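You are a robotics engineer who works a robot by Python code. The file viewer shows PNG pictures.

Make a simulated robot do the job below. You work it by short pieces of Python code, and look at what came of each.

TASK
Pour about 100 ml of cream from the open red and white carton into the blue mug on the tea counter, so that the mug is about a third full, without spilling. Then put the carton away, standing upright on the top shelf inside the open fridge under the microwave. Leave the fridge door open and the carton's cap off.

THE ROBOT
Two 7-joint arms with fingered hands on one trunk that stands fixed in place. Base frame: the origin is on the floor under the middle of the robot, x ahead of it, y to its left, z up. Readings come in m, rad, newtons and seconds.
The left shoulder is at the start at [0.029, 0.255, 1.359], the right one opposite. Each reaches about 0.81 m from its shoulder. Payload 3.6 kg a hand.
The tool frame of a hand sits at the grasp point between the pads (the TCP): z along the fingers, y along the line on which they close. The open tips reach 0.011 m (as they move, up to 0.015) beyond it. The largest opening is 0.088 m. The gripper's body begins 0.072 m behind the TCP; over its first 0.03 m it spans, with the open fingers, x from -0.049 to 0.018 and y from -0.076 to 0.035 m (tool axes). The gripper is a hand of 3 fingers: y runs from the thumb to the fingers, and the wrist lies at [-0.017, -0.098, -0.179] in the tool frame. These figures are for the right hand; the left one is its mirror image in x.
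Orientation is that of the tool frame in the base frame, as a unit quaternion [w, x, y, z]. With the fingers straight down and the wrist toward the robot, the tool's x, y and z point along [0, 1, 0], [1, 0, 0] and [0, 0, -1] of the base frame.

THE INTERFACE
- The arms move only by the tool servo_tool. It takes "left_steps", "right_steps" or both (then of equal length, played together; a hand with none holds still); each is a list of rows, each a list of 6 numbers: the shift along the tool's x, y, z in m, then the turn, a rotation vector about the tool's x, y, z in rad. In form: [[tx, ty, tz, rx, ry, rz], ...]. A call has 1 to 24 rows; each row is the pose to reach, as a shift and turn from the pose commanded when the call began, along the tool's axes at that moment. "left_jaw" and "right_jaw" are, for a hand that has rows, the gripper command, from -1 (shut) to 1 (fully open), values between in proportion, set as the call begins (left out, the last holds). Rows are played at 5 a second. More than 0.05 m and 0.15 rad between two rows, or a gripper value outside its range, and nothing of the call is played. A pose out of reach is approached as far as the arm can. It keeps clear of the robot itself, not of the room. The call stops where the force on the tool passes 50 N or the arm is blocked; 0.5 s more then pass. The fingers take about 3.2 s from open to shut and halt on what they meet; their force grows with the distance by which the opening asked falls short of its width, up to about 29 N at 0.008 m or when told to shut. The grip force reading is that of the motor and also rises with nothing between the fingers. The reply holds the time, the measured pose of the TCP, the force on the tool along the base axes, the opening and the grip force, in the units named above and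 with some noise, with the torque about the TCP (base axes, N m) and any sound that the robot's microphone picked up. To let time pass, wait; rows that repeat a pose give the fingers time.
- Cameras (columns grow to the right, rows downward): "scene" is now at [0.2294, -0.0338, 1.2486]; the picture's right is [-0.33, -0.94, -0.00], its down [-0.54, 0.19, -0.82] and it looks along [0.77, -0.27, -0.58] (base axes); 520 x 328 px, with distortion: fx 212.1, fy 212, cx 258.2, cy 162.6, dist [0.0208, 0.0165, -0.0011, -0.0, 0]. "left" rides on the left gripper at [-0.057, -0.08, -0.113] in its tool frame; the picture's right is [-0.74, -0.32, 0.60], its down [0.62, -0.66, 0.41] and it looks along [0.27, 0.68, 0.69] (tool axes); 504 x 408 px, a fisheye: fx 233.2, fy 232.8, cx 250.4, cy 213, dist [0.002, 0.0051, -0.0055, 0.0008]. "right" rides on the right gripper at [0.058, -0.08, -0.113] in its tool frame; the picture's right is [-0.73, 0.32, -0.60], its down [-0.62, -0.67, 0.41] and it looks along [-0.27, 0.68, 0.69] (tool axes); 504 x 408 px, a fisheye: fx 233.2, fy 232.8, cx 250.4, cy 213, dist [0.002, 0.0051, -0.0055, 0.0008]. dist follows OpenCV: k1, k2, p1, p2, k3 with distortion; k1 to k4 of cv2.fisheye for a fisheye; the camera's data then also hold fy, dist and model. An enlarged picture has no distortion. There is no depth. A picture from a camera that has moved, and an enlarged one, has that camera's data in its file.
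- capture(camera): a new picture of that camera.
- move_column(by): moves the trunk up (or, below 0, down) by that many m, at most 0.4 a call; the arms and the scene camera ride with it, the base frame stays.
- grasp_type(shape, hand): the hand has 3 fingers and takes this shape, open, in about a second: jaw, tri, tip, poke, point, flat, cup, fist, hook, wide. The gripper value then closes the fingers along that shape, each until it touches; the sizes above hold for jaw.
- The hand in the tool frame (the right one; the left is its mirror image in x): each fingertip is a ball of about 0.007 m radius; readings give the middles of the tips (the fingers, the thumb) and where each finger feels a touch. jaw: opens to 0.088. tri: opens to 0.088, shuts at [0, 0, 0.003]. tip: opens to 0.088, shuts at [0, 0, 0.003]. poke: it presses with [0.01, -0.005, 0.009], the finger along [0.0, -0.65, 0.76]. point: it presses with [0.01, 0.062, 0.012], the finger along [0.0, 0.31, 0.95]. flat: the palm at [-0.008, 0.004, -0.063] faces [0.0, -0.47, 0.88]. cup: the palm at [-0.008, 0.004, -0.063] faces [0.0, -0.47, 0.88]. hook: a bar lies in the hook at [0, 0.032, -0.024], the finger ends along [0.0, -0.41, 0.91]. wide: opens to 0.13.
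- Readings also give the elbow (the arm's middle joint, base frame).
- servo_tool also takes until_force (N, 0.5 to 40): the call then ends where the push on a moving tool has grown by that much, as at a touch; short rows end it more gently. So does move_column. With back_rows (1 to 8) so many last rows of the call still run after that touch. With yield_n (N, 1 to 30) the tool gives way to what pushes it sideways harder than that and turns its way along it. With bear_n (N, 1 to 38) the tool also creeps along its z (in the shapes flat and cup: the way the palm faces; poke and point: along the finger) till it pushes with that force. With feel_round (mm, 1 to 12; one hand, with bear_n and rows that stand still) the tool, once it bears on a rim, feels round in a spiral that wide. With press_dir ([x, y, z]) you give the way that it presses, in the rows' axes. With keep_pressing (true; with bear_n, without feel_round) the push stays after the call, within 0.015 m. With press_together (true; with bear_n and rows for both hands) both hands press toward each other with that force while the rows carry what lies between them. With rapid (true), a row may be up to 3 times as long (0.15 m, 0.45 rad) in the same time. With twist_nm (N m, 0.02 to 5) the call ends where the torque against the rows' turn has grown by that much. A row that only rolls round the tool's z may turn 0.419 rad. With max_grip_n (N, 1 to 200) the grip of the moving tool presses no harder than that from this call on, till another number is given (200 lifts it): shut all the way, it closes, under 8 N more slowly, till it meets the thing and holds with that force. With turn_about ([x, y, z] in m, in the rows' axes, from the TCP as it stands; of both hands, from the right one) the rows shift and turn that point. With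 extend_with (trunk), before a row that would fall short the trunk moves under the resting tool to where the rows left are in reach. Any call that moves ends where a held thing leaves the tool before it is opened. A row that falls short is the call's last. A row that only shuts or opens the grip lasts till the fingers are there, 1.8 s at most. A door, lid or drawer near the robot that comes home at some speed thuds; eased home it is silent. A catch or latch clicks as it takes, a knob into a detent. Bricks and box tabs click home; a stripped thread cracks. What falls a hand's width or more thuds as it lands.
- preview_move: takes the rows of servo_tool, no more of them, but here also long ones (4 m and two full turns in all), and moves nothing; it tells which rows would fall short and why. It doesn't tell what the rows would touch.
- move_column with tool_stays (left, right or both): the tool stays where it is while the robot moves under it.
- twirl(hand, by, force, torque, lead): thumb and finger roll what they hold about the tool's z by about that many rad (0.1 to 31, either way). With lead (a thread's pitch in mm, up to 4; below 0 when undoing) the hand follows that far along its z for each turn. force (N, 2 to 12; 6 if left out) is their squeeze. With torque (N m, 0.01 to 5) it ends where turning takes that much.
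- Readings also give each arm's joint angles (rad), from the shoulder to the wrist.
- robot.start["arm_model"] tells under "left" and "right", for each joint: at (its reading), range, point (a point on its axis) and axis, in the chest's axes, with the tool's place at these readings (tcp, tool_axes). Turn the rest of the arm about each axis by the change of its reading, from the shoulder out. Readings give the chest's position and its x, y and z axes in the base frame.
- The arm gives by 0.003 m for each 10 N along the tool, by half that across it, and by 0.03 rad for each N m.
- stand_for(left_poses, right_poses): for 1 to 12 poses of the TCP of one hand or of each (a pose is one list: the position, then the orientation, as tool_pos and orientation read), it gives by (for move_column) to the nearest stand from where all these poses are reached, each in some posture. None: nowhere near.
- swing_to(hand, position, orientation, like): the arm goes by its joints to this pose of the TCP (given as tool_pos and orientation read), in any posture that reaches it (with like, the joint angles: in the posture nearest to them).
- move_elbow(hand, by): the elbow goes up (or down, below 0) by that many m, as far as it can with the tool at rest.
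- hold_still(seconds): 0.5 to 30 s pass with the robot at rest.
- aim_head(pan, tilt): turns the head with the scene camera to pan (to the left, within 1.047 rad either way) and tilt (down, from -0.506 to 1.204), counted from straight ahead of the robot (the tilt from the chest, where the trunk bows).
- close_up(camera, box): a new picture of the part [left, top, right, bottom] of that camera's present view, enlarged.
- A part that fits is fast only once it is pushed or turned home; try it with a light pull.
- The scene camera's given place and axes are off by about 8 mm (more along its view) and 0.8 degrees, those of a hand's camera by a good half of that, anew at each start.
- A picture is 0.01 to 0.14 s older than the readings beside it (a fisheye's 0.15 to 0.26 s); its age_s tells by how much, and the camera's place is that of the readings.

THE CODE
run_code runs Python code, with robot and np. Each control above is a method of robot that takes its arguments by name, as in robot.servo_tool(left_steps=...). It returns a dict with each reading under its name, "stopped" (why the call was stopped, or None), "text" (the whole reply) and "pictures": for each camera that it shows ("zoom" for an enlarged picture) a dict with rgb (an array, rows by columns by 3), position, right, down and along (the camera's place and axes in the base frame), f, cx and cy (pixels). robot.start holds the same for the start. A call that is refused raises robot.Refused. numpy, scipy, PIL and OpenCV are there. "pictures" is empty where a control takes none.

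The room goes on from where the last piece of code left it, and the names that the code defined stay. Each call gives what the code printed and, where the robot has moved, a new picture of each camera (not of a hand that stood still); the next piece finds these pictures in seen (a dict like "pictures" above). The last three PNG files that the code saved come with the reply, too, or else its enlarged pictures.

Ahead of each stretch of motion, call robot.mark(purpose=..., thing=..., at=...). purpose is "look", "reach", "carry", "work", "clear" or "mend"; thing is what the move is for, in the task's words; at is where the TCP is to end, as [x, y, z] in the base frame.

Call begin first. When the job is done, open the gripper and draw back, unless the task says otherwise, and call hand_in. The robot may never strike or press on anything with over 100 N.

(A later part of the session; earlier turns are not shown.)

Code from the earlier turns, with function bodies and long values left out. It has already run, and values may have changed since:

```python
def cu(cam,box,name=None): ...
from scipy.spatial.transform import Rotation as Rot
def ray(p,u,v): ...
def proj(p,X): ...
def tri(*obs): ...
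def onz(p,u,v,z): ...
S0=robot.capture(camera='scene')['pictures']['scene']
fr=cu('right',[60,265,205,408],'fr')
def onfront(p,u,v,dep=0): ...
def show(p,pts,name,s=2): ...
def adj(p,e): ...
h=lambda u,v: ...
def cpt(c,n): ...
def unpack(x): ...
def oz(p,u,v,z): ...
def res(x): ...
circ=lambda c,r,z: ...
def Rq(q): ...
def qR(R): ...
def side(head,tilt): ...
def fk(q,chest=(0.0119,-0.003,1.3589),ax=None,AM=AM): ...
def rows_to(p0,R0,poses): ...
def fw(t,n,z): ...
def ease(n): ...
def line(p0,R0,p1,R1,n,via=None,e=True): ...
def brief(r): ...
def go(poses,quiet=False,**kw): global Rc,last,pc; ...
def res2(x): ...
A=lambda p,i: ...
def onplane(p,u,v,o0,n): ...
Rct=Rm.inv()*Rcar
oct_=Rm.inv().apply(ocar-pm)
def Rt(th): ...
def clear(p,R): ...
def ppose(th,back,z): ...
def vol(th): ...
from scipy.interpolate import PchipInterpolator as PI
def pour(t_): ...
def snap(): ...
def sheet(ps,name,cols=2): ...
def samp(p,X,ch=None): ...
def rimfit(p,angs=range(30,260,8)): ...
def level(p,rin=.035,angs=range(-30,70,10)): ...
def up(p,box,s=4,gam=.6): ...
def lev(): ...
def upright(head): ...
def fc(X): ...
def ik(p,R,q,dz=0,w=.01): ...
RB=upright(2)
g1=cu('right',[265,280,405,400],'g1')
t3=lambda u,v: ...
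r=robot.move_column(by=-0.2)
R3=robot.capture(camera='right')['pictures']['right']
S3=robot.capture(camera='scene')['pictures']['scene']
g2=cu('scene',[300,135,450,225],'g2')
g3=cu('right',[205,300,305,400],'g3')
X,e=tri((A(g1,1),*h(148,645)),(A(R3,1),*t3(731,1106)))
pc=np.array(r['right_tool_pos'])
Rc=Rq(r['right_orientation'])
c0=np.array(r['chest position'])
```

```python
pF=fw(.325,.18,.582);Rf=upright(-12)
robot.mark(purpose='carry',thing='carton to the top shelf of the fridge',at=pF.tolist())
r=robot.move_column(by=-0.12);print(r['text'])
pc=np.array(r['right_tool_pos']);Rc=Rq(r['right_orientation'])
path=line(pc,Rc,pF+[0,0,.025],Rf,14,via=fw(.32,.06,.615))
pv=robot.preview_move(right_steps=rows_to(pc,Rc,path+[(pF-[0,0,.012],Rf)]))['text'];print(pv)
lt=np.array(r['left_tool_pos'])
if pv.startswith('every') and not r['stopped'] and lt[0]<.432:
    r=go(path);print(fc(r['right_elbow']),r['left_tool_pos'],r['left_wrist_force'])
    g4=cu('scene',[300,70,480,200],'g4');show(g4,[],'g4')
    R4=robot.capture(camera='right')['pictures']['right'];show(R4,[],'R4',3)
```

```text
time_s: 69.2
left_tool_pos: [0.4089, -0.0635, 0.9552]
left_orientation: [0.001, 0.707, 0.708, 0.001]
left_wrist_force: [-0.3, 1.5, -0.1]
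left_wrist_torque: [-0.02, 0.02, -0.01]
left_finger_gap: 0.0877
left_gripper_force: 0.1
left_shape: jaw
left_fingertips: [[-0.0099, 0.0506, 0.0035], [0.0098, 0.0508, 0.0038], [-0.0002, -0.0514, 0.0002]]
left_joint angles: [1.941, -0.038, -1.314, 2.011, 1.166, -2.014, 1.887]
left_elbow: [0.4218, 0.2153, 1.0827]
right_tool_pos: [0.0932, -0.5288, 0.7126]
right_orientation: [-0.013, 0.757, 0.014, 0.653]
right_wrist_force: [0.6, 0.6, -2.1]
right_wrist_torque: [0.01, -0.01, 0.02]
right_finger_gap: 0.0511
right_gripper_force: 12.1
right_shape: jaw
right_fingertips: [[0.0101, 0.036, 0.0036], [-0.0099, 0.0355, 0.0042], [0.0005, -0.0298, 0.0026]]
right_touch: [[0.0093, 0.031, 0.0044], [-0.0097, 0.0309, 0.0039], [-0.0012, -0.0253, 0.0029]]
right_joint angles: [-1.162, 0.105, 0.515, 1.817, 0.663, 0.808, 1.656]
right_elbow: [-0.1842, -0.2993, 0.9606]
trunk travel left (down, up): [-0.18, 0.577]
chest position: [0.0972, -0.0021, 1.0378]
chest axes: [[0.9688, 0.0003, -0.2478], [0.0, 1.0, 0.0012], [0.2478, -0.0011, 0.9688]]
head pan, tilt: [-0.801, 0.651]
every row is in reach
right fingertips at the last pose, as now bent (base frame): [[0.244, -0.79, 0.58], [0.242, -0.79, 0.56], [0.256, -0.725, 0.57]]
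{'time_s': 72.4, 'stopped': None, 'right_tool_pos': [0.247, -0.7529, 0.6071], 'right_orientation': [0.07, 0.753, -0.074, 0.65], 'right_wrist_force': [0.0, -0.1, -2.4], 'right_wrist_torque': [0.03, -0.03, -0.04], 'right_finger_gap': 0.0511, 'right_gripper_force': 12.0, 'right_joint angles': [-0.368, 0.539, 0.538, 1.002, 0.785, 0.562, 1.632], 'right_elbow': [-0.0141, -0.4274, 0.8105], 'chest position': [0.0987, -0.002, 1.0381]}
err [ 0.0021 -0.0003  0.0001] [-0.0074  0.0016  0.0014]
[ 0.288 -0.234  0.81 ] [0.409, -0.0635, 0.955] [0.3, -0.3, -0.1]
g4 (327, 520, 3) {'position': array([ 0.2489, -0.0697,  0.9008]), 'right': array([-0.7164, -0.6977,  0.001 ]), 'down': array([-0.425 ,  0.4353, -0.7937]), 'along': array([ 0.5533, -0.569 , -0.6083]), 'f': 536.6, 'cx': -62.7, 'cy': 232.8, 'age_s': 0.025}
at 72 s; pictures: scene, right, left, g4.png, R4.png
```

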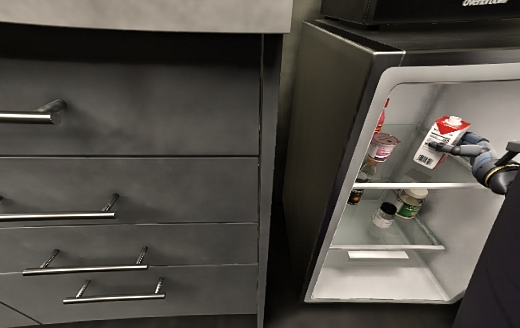

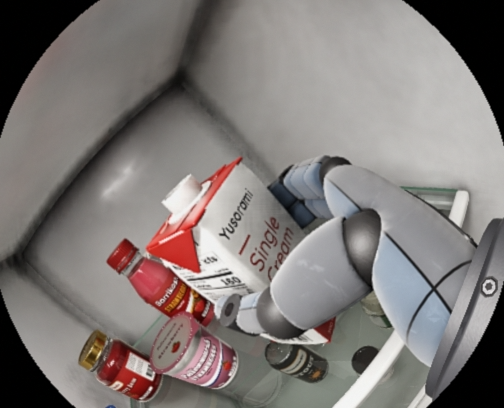

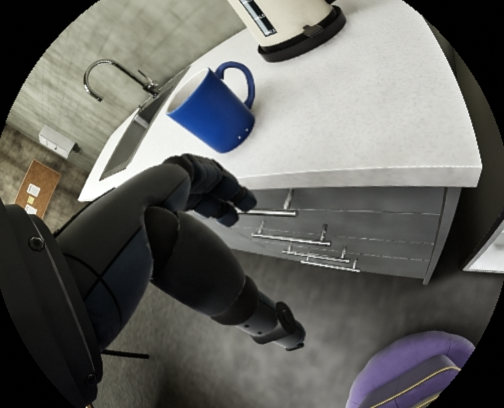

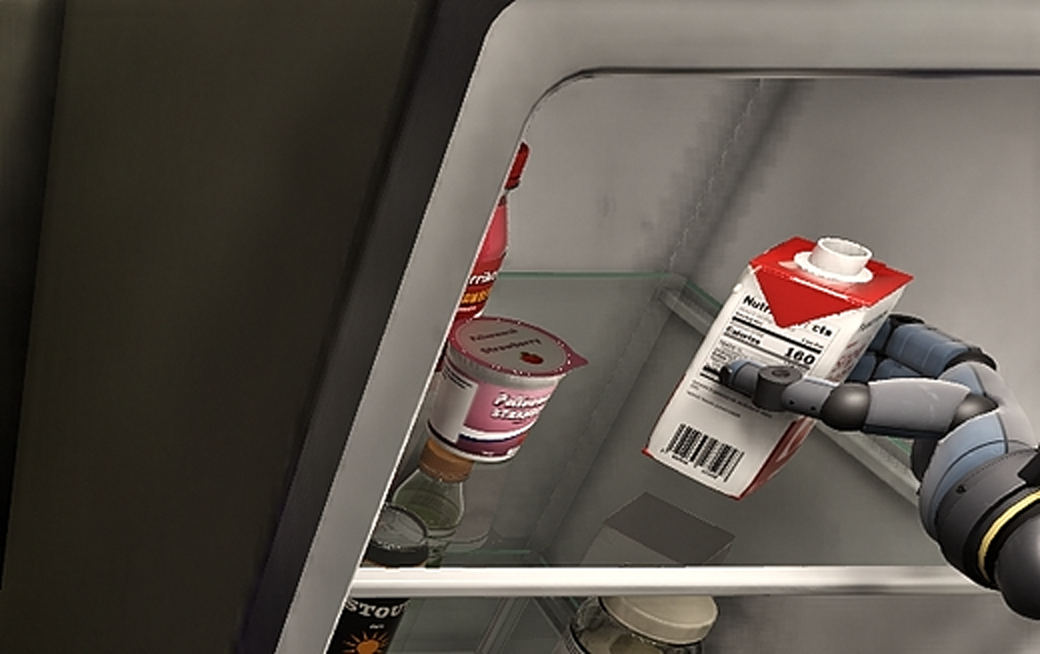

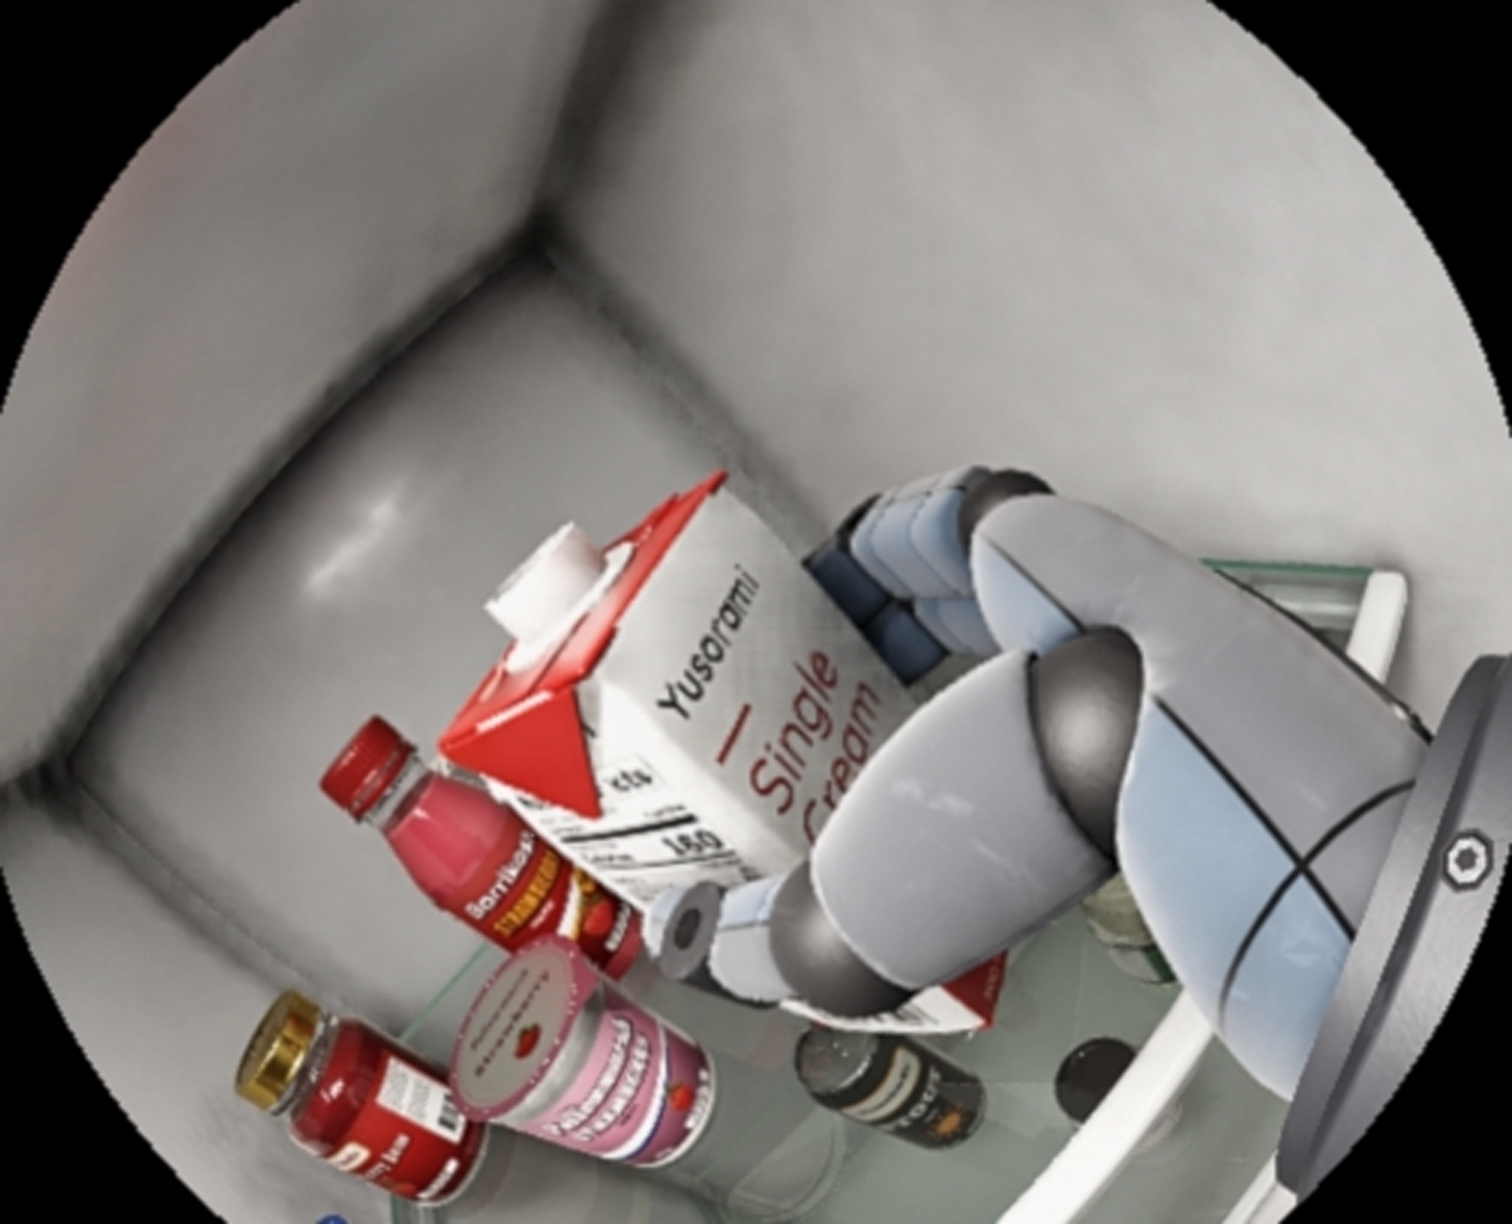

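```python
p_=pc.copy()
r=go([(p_-[0,0,d],Rf) for d in [.005,.01,.015,.019]+list(np.arange(.021,.0395,.002))],until_force=2.5)
print(r['right_tool_pos'],r['right_wrist_force'])
g5=cu('scene',[390,100,520,200],'g5');show(g5,[],'g5')
```

```text
STOPPED time_s: 74.9
left_tool_pos: [0.409, -0.0636, 0.9548]
left_orientation: [0.0, 0.707, 0.708, 0.0]
left_wrist_force: [0.1, -0.4, 0.4]
left_wrist_torque: [0.01, 0.0, 0.0]
left_finger_gap: 0.0877
left_gripper_force: 0.0
left_shape: jaw
left_fingertips: [[-0.0099, 0.0506, 0.0035], [0.0098, 0.0508, 0.0038], [-0.0002, -0.0514, 0.0002]]
left_joint angles: [1.941, -0.038, -1.314, 2.012, 1.168, -2.016, 1.888]
left_elbow: [0.4211, 0.2129, 1.0769]
right_tool_pos: [0.2471, -0.7533, 0.5811]
right_orientation: [0.071, 0.753, -0.074, 0.65]
right_wrist_force: [0.7, 0.6, 0.5]
right_wrist_torque: [-0.04, 0.02, 0.02]
right_finger_gap: 0.0514
right_gripper_force: 12.0
right_shape: jaw
right_fingertips: [[0.0101, 0.036, 0.0036], [-0.0099, 0.0355, 0.0042], [0.0006, -0.0302, 0.0028]]
right_touch: [[0.0101, 0.0312, 0.0043], [-0.0105, 0.0311, 0.004], [0.0015, -0.025, 0.003]]
right_joint angles: [-0.271, 0.571, 0.443, 0.812, 0.745, 0.665, 1.702]
right_elbow: [0.0061, -0.4333, 0.8001]
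right joints allow a turn about the tool's z of: [1.047, -0.175]
trunk travel left (down, up): [-0.18, 0.577]
chest position: [0.0988, -0.0018, 1.0381]
chest axes: [[0.9686, 0.0004, -0.2485], [0.0, 1.0, 0.0016], [0.2485, -0.0015, 0.9686]]
head pan, tilt: [-0.799, 0.651]
stopped in row 10 (right hand): the force on the tool changed by as much as was asked; the commanded pose now lies on the row's line, as far along as the tool got
[0.2471, -0.7533, 0.5811] [0.7, 0.6, 0.5]
g5 (327, 520, 3) {'position': array([ 0.2489, -0.0696,  0.9008]), 'right': array([-0.7164, -0.6977,  0.0011]), 'down': array([-0.425 ,  0.4351, -0.7938]), 'along': array([ 0.5533, -0.5691, -0.6082]), 'f': 703.0, 'cx': -343.2, 'cy': 204.2, 'age_s': 0.042}
at 75 s; pictures: scene, right, g5.png
```

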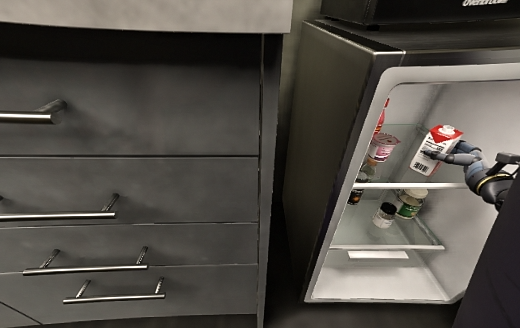

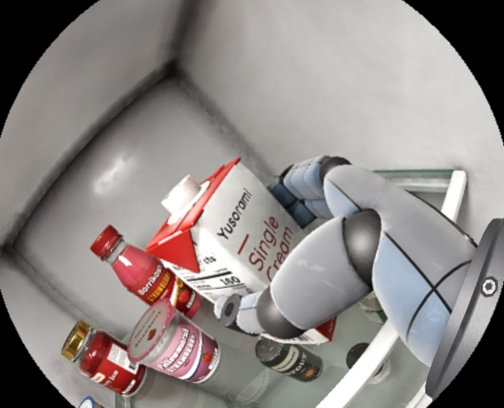

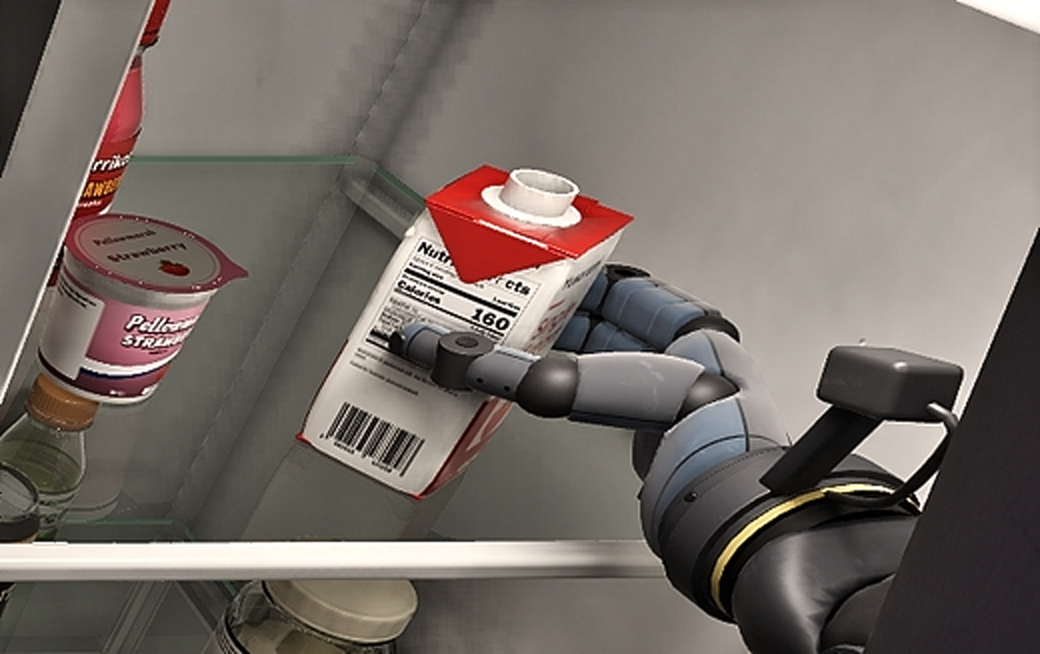

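```python
for z in (.15,.2,.45,.5,.55,.6,.65): print(z,[fc(oz(A(fr,1),*q,z)) for q in ((298,415),(215,500),(323,480),(315,247))],[fc(oz(A(R3,1),*t3(*q),z)) for q in ((1415,520),(1432,620))])
pc=np.array([pF[0],pF[1],r['right_tool_pos'][2]]);Rc=Rf
zb=Rf.apply([0,0,1.]);zb[2]=0
pO=fw(.29,-.085,.68);RO=upright(0)
k=[0,1,2,3,4];kp=np.array([pc,pc-zb*.022+[0,0,.004],fw(.345,.133,.594),fw(.325,.02,.63),pO]);ks=np.r_[0,np.cumsum(np.linalg.norm(np.diff(kp,axis=0),axis=1))];ks/=ks[-1]
Pp=PI(ks,kp);Hh_=PI(ks,[-12,-14.5,-18,-12,0])
out=[(Pp(s),upright(float(Hh_(s)))) for s in ease(15)]
Rcw=Rc*Rct;ocw=pc+Rc.apply(oct_)
ho=[([0,-.052,.001],.008),([0,-.05,-.018],.012),([0,-.04,-.045],.014),([.01,.051,.003],.008),([-.01,.051,.003],.008),([0,.052,-.02],.009)]
for p_,R_ in out:
    ds=[]
    for c,rr in ho:
        q=np.abs(Rcw.inv().apply(p_+R_.apply(c)-ocw)[:2])-.028;ds.append(np.linalg.norm(np.maximum(q,0))-rr)
    print(fc(p_),fc(p_+R_.apply([-.017,-.098,-.179])),np.round(ds,3))
print(robot.preview_move(right_steps=rows_to(pc,Rc,out))['text'])
```

```text
0.15 [array([ 0.689, -0.147,  0.15 ]), array([ 0.707, -0.259,  0.15 ]), array([ 0.82 , -0.107,  0.15 ]), array([ 0.409, -0.118,  0.15 ])] [array([1.122, 0.265, 0.15 ]), array([0.945, 0.155, 0.15 ])]
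0.2 [array([ 0.662, -0.144,  0.2  ]), array([ 0.68 , -0.252,  0.2  ]), array([ 0.787, -0.106,  0.2  ]), array([ 0.395, -0.117,  0.2  ])] [array([1.068, 0.233, 0.2  ]), array([0.903, 0.131, 0.2  ])]
0.45 [array([ 0.529, -0.131,  0.45 ]), array([ 0.543, -0.214,  0.45 ]), array([ 0.626, -0.101,  0.45 ]), array([ 0.322, -0.11 ,  0.45 ])] [array([0.799, 0.077, 0.45 ]), array([0.692, 0.011, 0.45 ])]
0.5 [array([ 0.503, -0.128,  0.5  ]), array([ 0.515, -0.207,  0.5  ]), array([ 0.594, -0.1  ,  0.5  ]), array([ 0.308, -0.108,  0.5  ])] [array([0.745, 0.046, 0.5  ]), array([ 0.65 , -0.013,  0.5  ])]
0.55 [array([ 0.476, -0.125,  0.55 ]), array([ 0.488, -0.199,  0.55 ]), array([ 0.562, -0.099,  0.55 ]), array([ 0.293, -0.107,  0.55 ])] [array([0.691, 0.015, 0.55 ]), array([ 0.608, -0.037,  0.55 ])]
0.6 [array([ 0.449, -0.123,  0.6  ]), array([ 0.461, -0.192,  0.6  ]), array([ 0.53 , -0.098,  0.6  ]), array([ 0.278, -0.105,  0.6  ])] [array([ 0.638, -0.017,  0.6  ]), array([ 0.566, -0.061,  0.6  ])]
0.65 [array([ 0.423, -0.12 ,  0.65 ]), array([ 0.433, -0.184,  0.65 ]), array([ 0.497, -0.097,  0.65 ]), array([ 0.264, -0.104,  0.65 ])] [array([ 0.584, -0.048,  0.65 ]), array([ 0.523, -0.085,  0.65 ])]
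[0.327 0.177 0.582] [ 0.347 -0.027  0.591] [0.016 0.01  0.007 0.015 0.015 0.015]
[0.334 0.168 0.583] [ 0.349 -0.036  0.592] [0.016 0.01  0.016 0.015 0.015 0.015]
[0.341 0.155 0.587] [ 0.349 -0.05   0.596] [0.018 0.016 0.03  0.013 0.013 0.021]
[0.345 0.135 0.594] [ 0.345 -0.07   0.602] [0.027 0.033 0.05  0.015 0.017 0.035]
[0.345 0.112 0.601] [ 0.346 -0.093  0.61 ] [0.047 0.056 0.072 0.029 0.032 0.052]
[0.342 0.086 0.608] [ 0.347 -0.119  0.617] [0.074 0.082 0.098 0.048 0.051 0.071]
[0.335 0.058 0.617] [ 0.346 -0.146  0.626] [0.103 0.112 0.126 0.066 0.069 0.089]
[0.328 0.03  0.626] [ 0.346 -0.173  0.635] [0.133 0.141 0.154 0.083 0.086 0.106]
[0.321 0.004 0.636] [ 0.346 -0.199  0.645] [0.162 0.169 0.18  0.101 0.104 0.123]
[ 0.314 -0.02   0.647] [ 0.347 -0.222  0.656] [0.188 0.195 0.205 0.12  0.123 0.141]
[ 0.307 -0.041  0.657] [ 0.349 -0.241  0.666] [0.212 0.218 0.227 0.138 0.14  0.157]
[ 0.3   -0.059  0.666] [ 0.351 -0.258  0.675] [0.232 0.237 0.245 0.153 0.155 0.171]
[ 0.295 -0.073  0.673] [ 0.352 -0.27   0.682] [0.248 0.252 0.259 0.165 0.168 0.182]
[ 0.291 -0.082  0.678] [ 0.353 -0.277  0.687] [0.258 0.262 0.268 0.173 0.175 0.19 ]
[ 0.29  -0.085  0.68 ] [ 0.353 -0.28   0.689] [0.261 0.265 0.271 0.176 0.178 0.192]
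every row is in reach
right fingertips at the last pose, as now bent (base frame): [[0.094, -0.574, 0.689], [0.091, -0.574, 0.669], [0.091, -0.508, 0.68]]
at 75 s; pictures: scene
```

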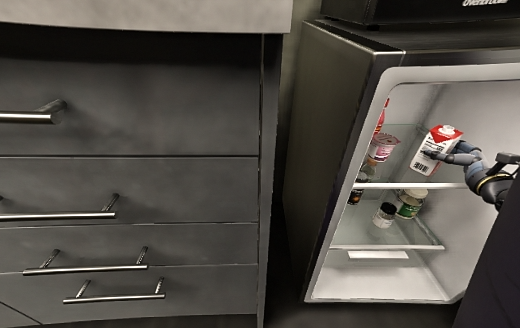

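```python
robot.mark(purpose='clear',thing='carton on the top shelf of the fridge',at=pO.tolist())
r=go([(pc,Rc)],right_jaw=1)
print(r['right_fingertips'],r.get('right_touch'))
if r['right_finger_gap']>.078 and not r.get('right_touch'):
    r=go(out);print(r['text'])
    g6=cu('scene',[350,85,500,200],'g6');show(g6,[],'g6')
    R5=robot.capture(camera='right')['pictures']['right'];show(R5,[],'R5',2)
    l8=cu('left',[140,0,370,190],'l8')
```

```text
{'time_s': 76.4, 'stopped': None, 'right_tool_pos': [0.246, -0.7529, 0.5823], 'right_orientation': [0.071, 0.753, -0.075, 0.65], 'right_wrist_force': [0.6, 0.5, 0.0], 'right_wrist_torque': [0.03, 0.0, 0.0], 'right_finger_gap': 0.0813, 'right_gripper_force': 0.1, 'right_joint angles': [-0.274, 0.569, 0.445, 0.819, 0.747, 0.663, 1.7], 'right_elbow': [0.0092, -0.4333, 0.799], 'chest position': [0.0987, -0.0018, 1.0381]}
err [ 0.0011 -0.0003  0.0012] [-0.0076  0.0016 -0.0014]
[[0.0097, 0.0501, 0.0045], [-0.0104, 0.0514, 0.0039], [0.0012, -0.052, 0.0008]] None
{'time_s': 80.0, 'stopped': None, 'right_tool_pos': [0.0887, -0.5377, 0.6787], 'right_orientation': [0.002, 0.755, 0.003, 0.655], 'right_wrist_force': [-1.0, 0.9, 0.8], 'right_wrist_torque': [0.02, 0.01, -0.01], 'right_finger_gap': 0.0813, 'right_gripper_force': 0.1, 'right_joint angles': [-1.063, 0.117, 0.489, 1.681, 0.658, 0.85, 1.649], 'right_elbow': [-0.1749, -0.3039, 0.9313], 'chest position': [0.0966, -0.0013, 1.0394]}
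err [ 0.0016 -0.0009 -0.0013] [-0.0053 -0.004  -0.0022]
time_s: 80.0
left_tool_pos: [0.4089, -0.0636, 0.9549]
left_orientation: [0.0, 0.707, 0.708, 0.0]
left_wrist_force: [-0.9, -1.0, 0.1]
left_wrist_torque: [-0.01, 0.01, -0.04]
left_finger_gap: 0.0877
left_gripper_force: 0.1
left_shape: jaw
left_fingertips: [[-0.0099, 0.0506, 0.0035], [0.0098, 0.0508, 0.0038], [-0.0002, -0.0514, 0.0002]]
left_joint angles: [1.941, -0.038, -1.314, 2.011, 1.166, -2.014, 1.887]
left_elbow: [0.4224, 0.2173, 1.0814]
right_tool_pos: [0.0887, -0.5377, 0.6787]
right_orientation: [0.002, 0.755, 0.003, 0.655]
right_wrist_force: [-1.0, 0.9, 0.8]
right_wrist_torque: [0.02, 0.01, -0.01]
right_finger_gap: 0.0813
right_gripper_force: 0.1
right_shape: jaw
right_fingertips: [[0.0097, 0.0501, 0.0045], [-0.0104, 0.0514, 0.0039], [0.0012, -0.052, 0.0008]]
right_joint angles: [-1.063, 0.117, 0.489, 1.681, 0.658, 0.85, 1.649]
right_elbow: [-0.1749, -0.3039, 0.9313]
right joints allow a turn about the tool's z of: [0.524, -1.745]
trunk travel left (down, up): [-0.18, 0.577]
chest position: [0.0966, -0.0013, 1.0394]
chest axes: [[0.9688, 0.0002, -0.2478], [0.0, 1.0, 0.001], [0.2478, -0.001, 0.9688]]
head pan, tilt: [-0.799, 0.651]
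g6 (327, 520, 3) {'position': array([ 0.2483, -0.0691,  0.901 ]), 'right': array([-0.7164, -0.6977,  0.001 ]), 'down': array([-0.4244,  0.4347, -0.7943]), 'along': array([ 0.5537, -0.5695, -0.6075]), 'f': 608.4, 'cx': -201.4, 'cy': 220.3, 'age_s': 0.039}
l8 (504, 504, 3) {'position': array([ 0.3292, -0.1219,  1.0664]), 'right': array([-0.3168, -0.7338, -0.601 ]), 'down': array([-0.6636,  0.6242, -0.4123]), 'along': array([ 0.6776,  0.2683, -0.6846]), 'f': 313.5, 'cx': 238.6, 'cy': 503.9, 'age_s': 0.183}
at 81 s; pictures: scene, right, g6.png, R5.png, l8.png
```

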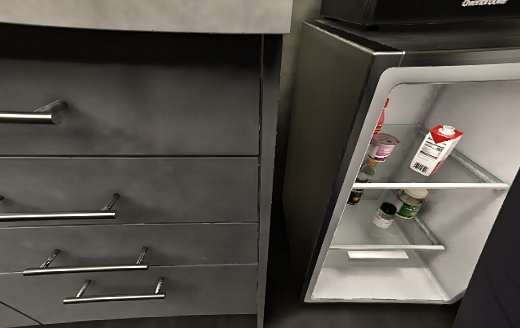

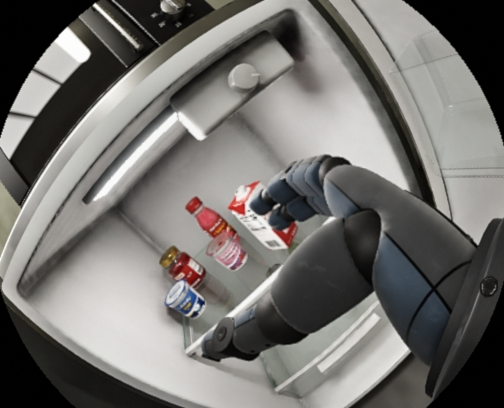

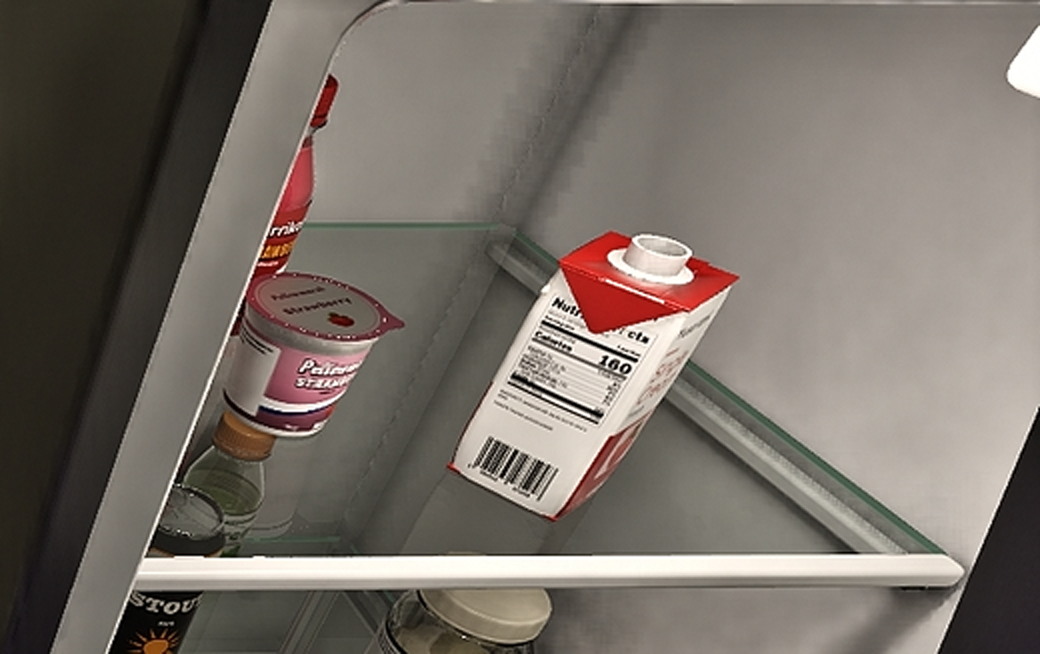

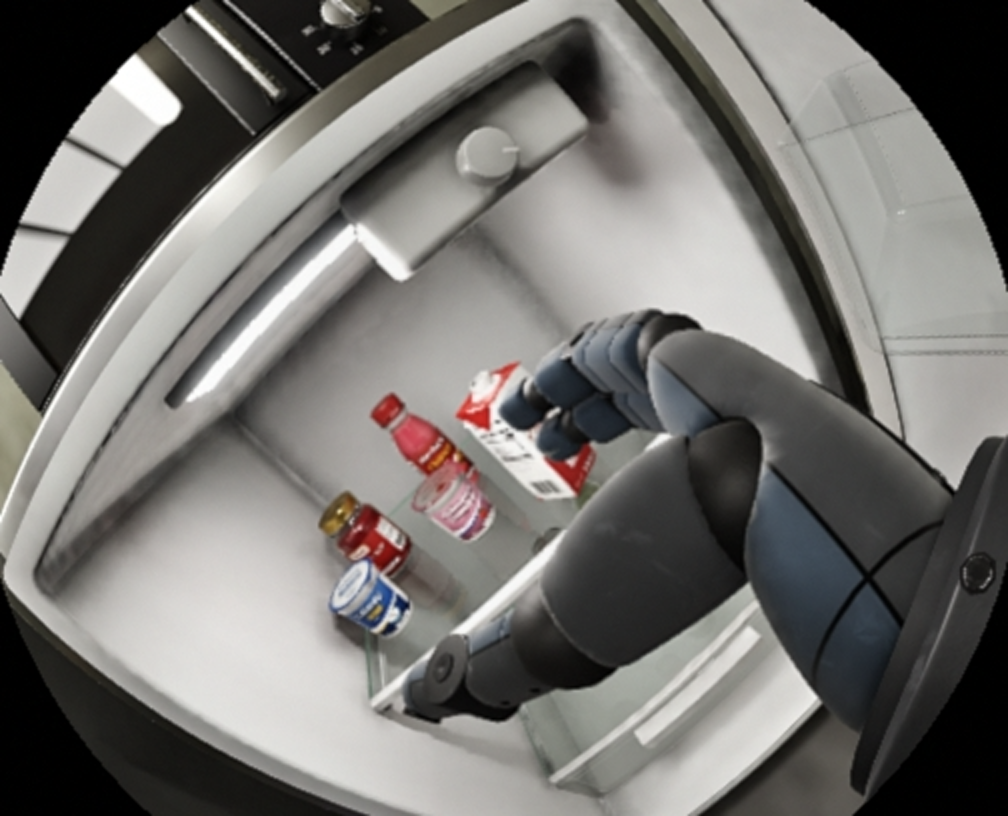

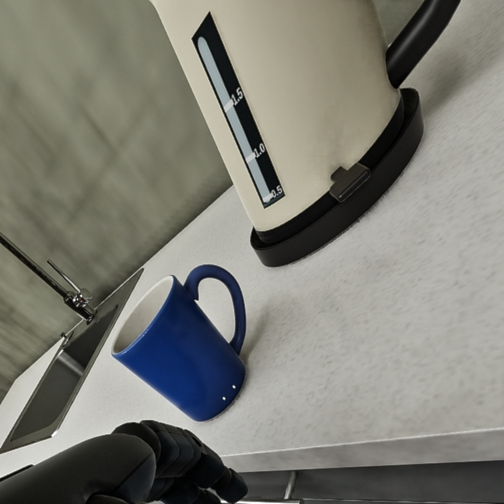

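Request:
hand_in()

```text
Handed in.
```

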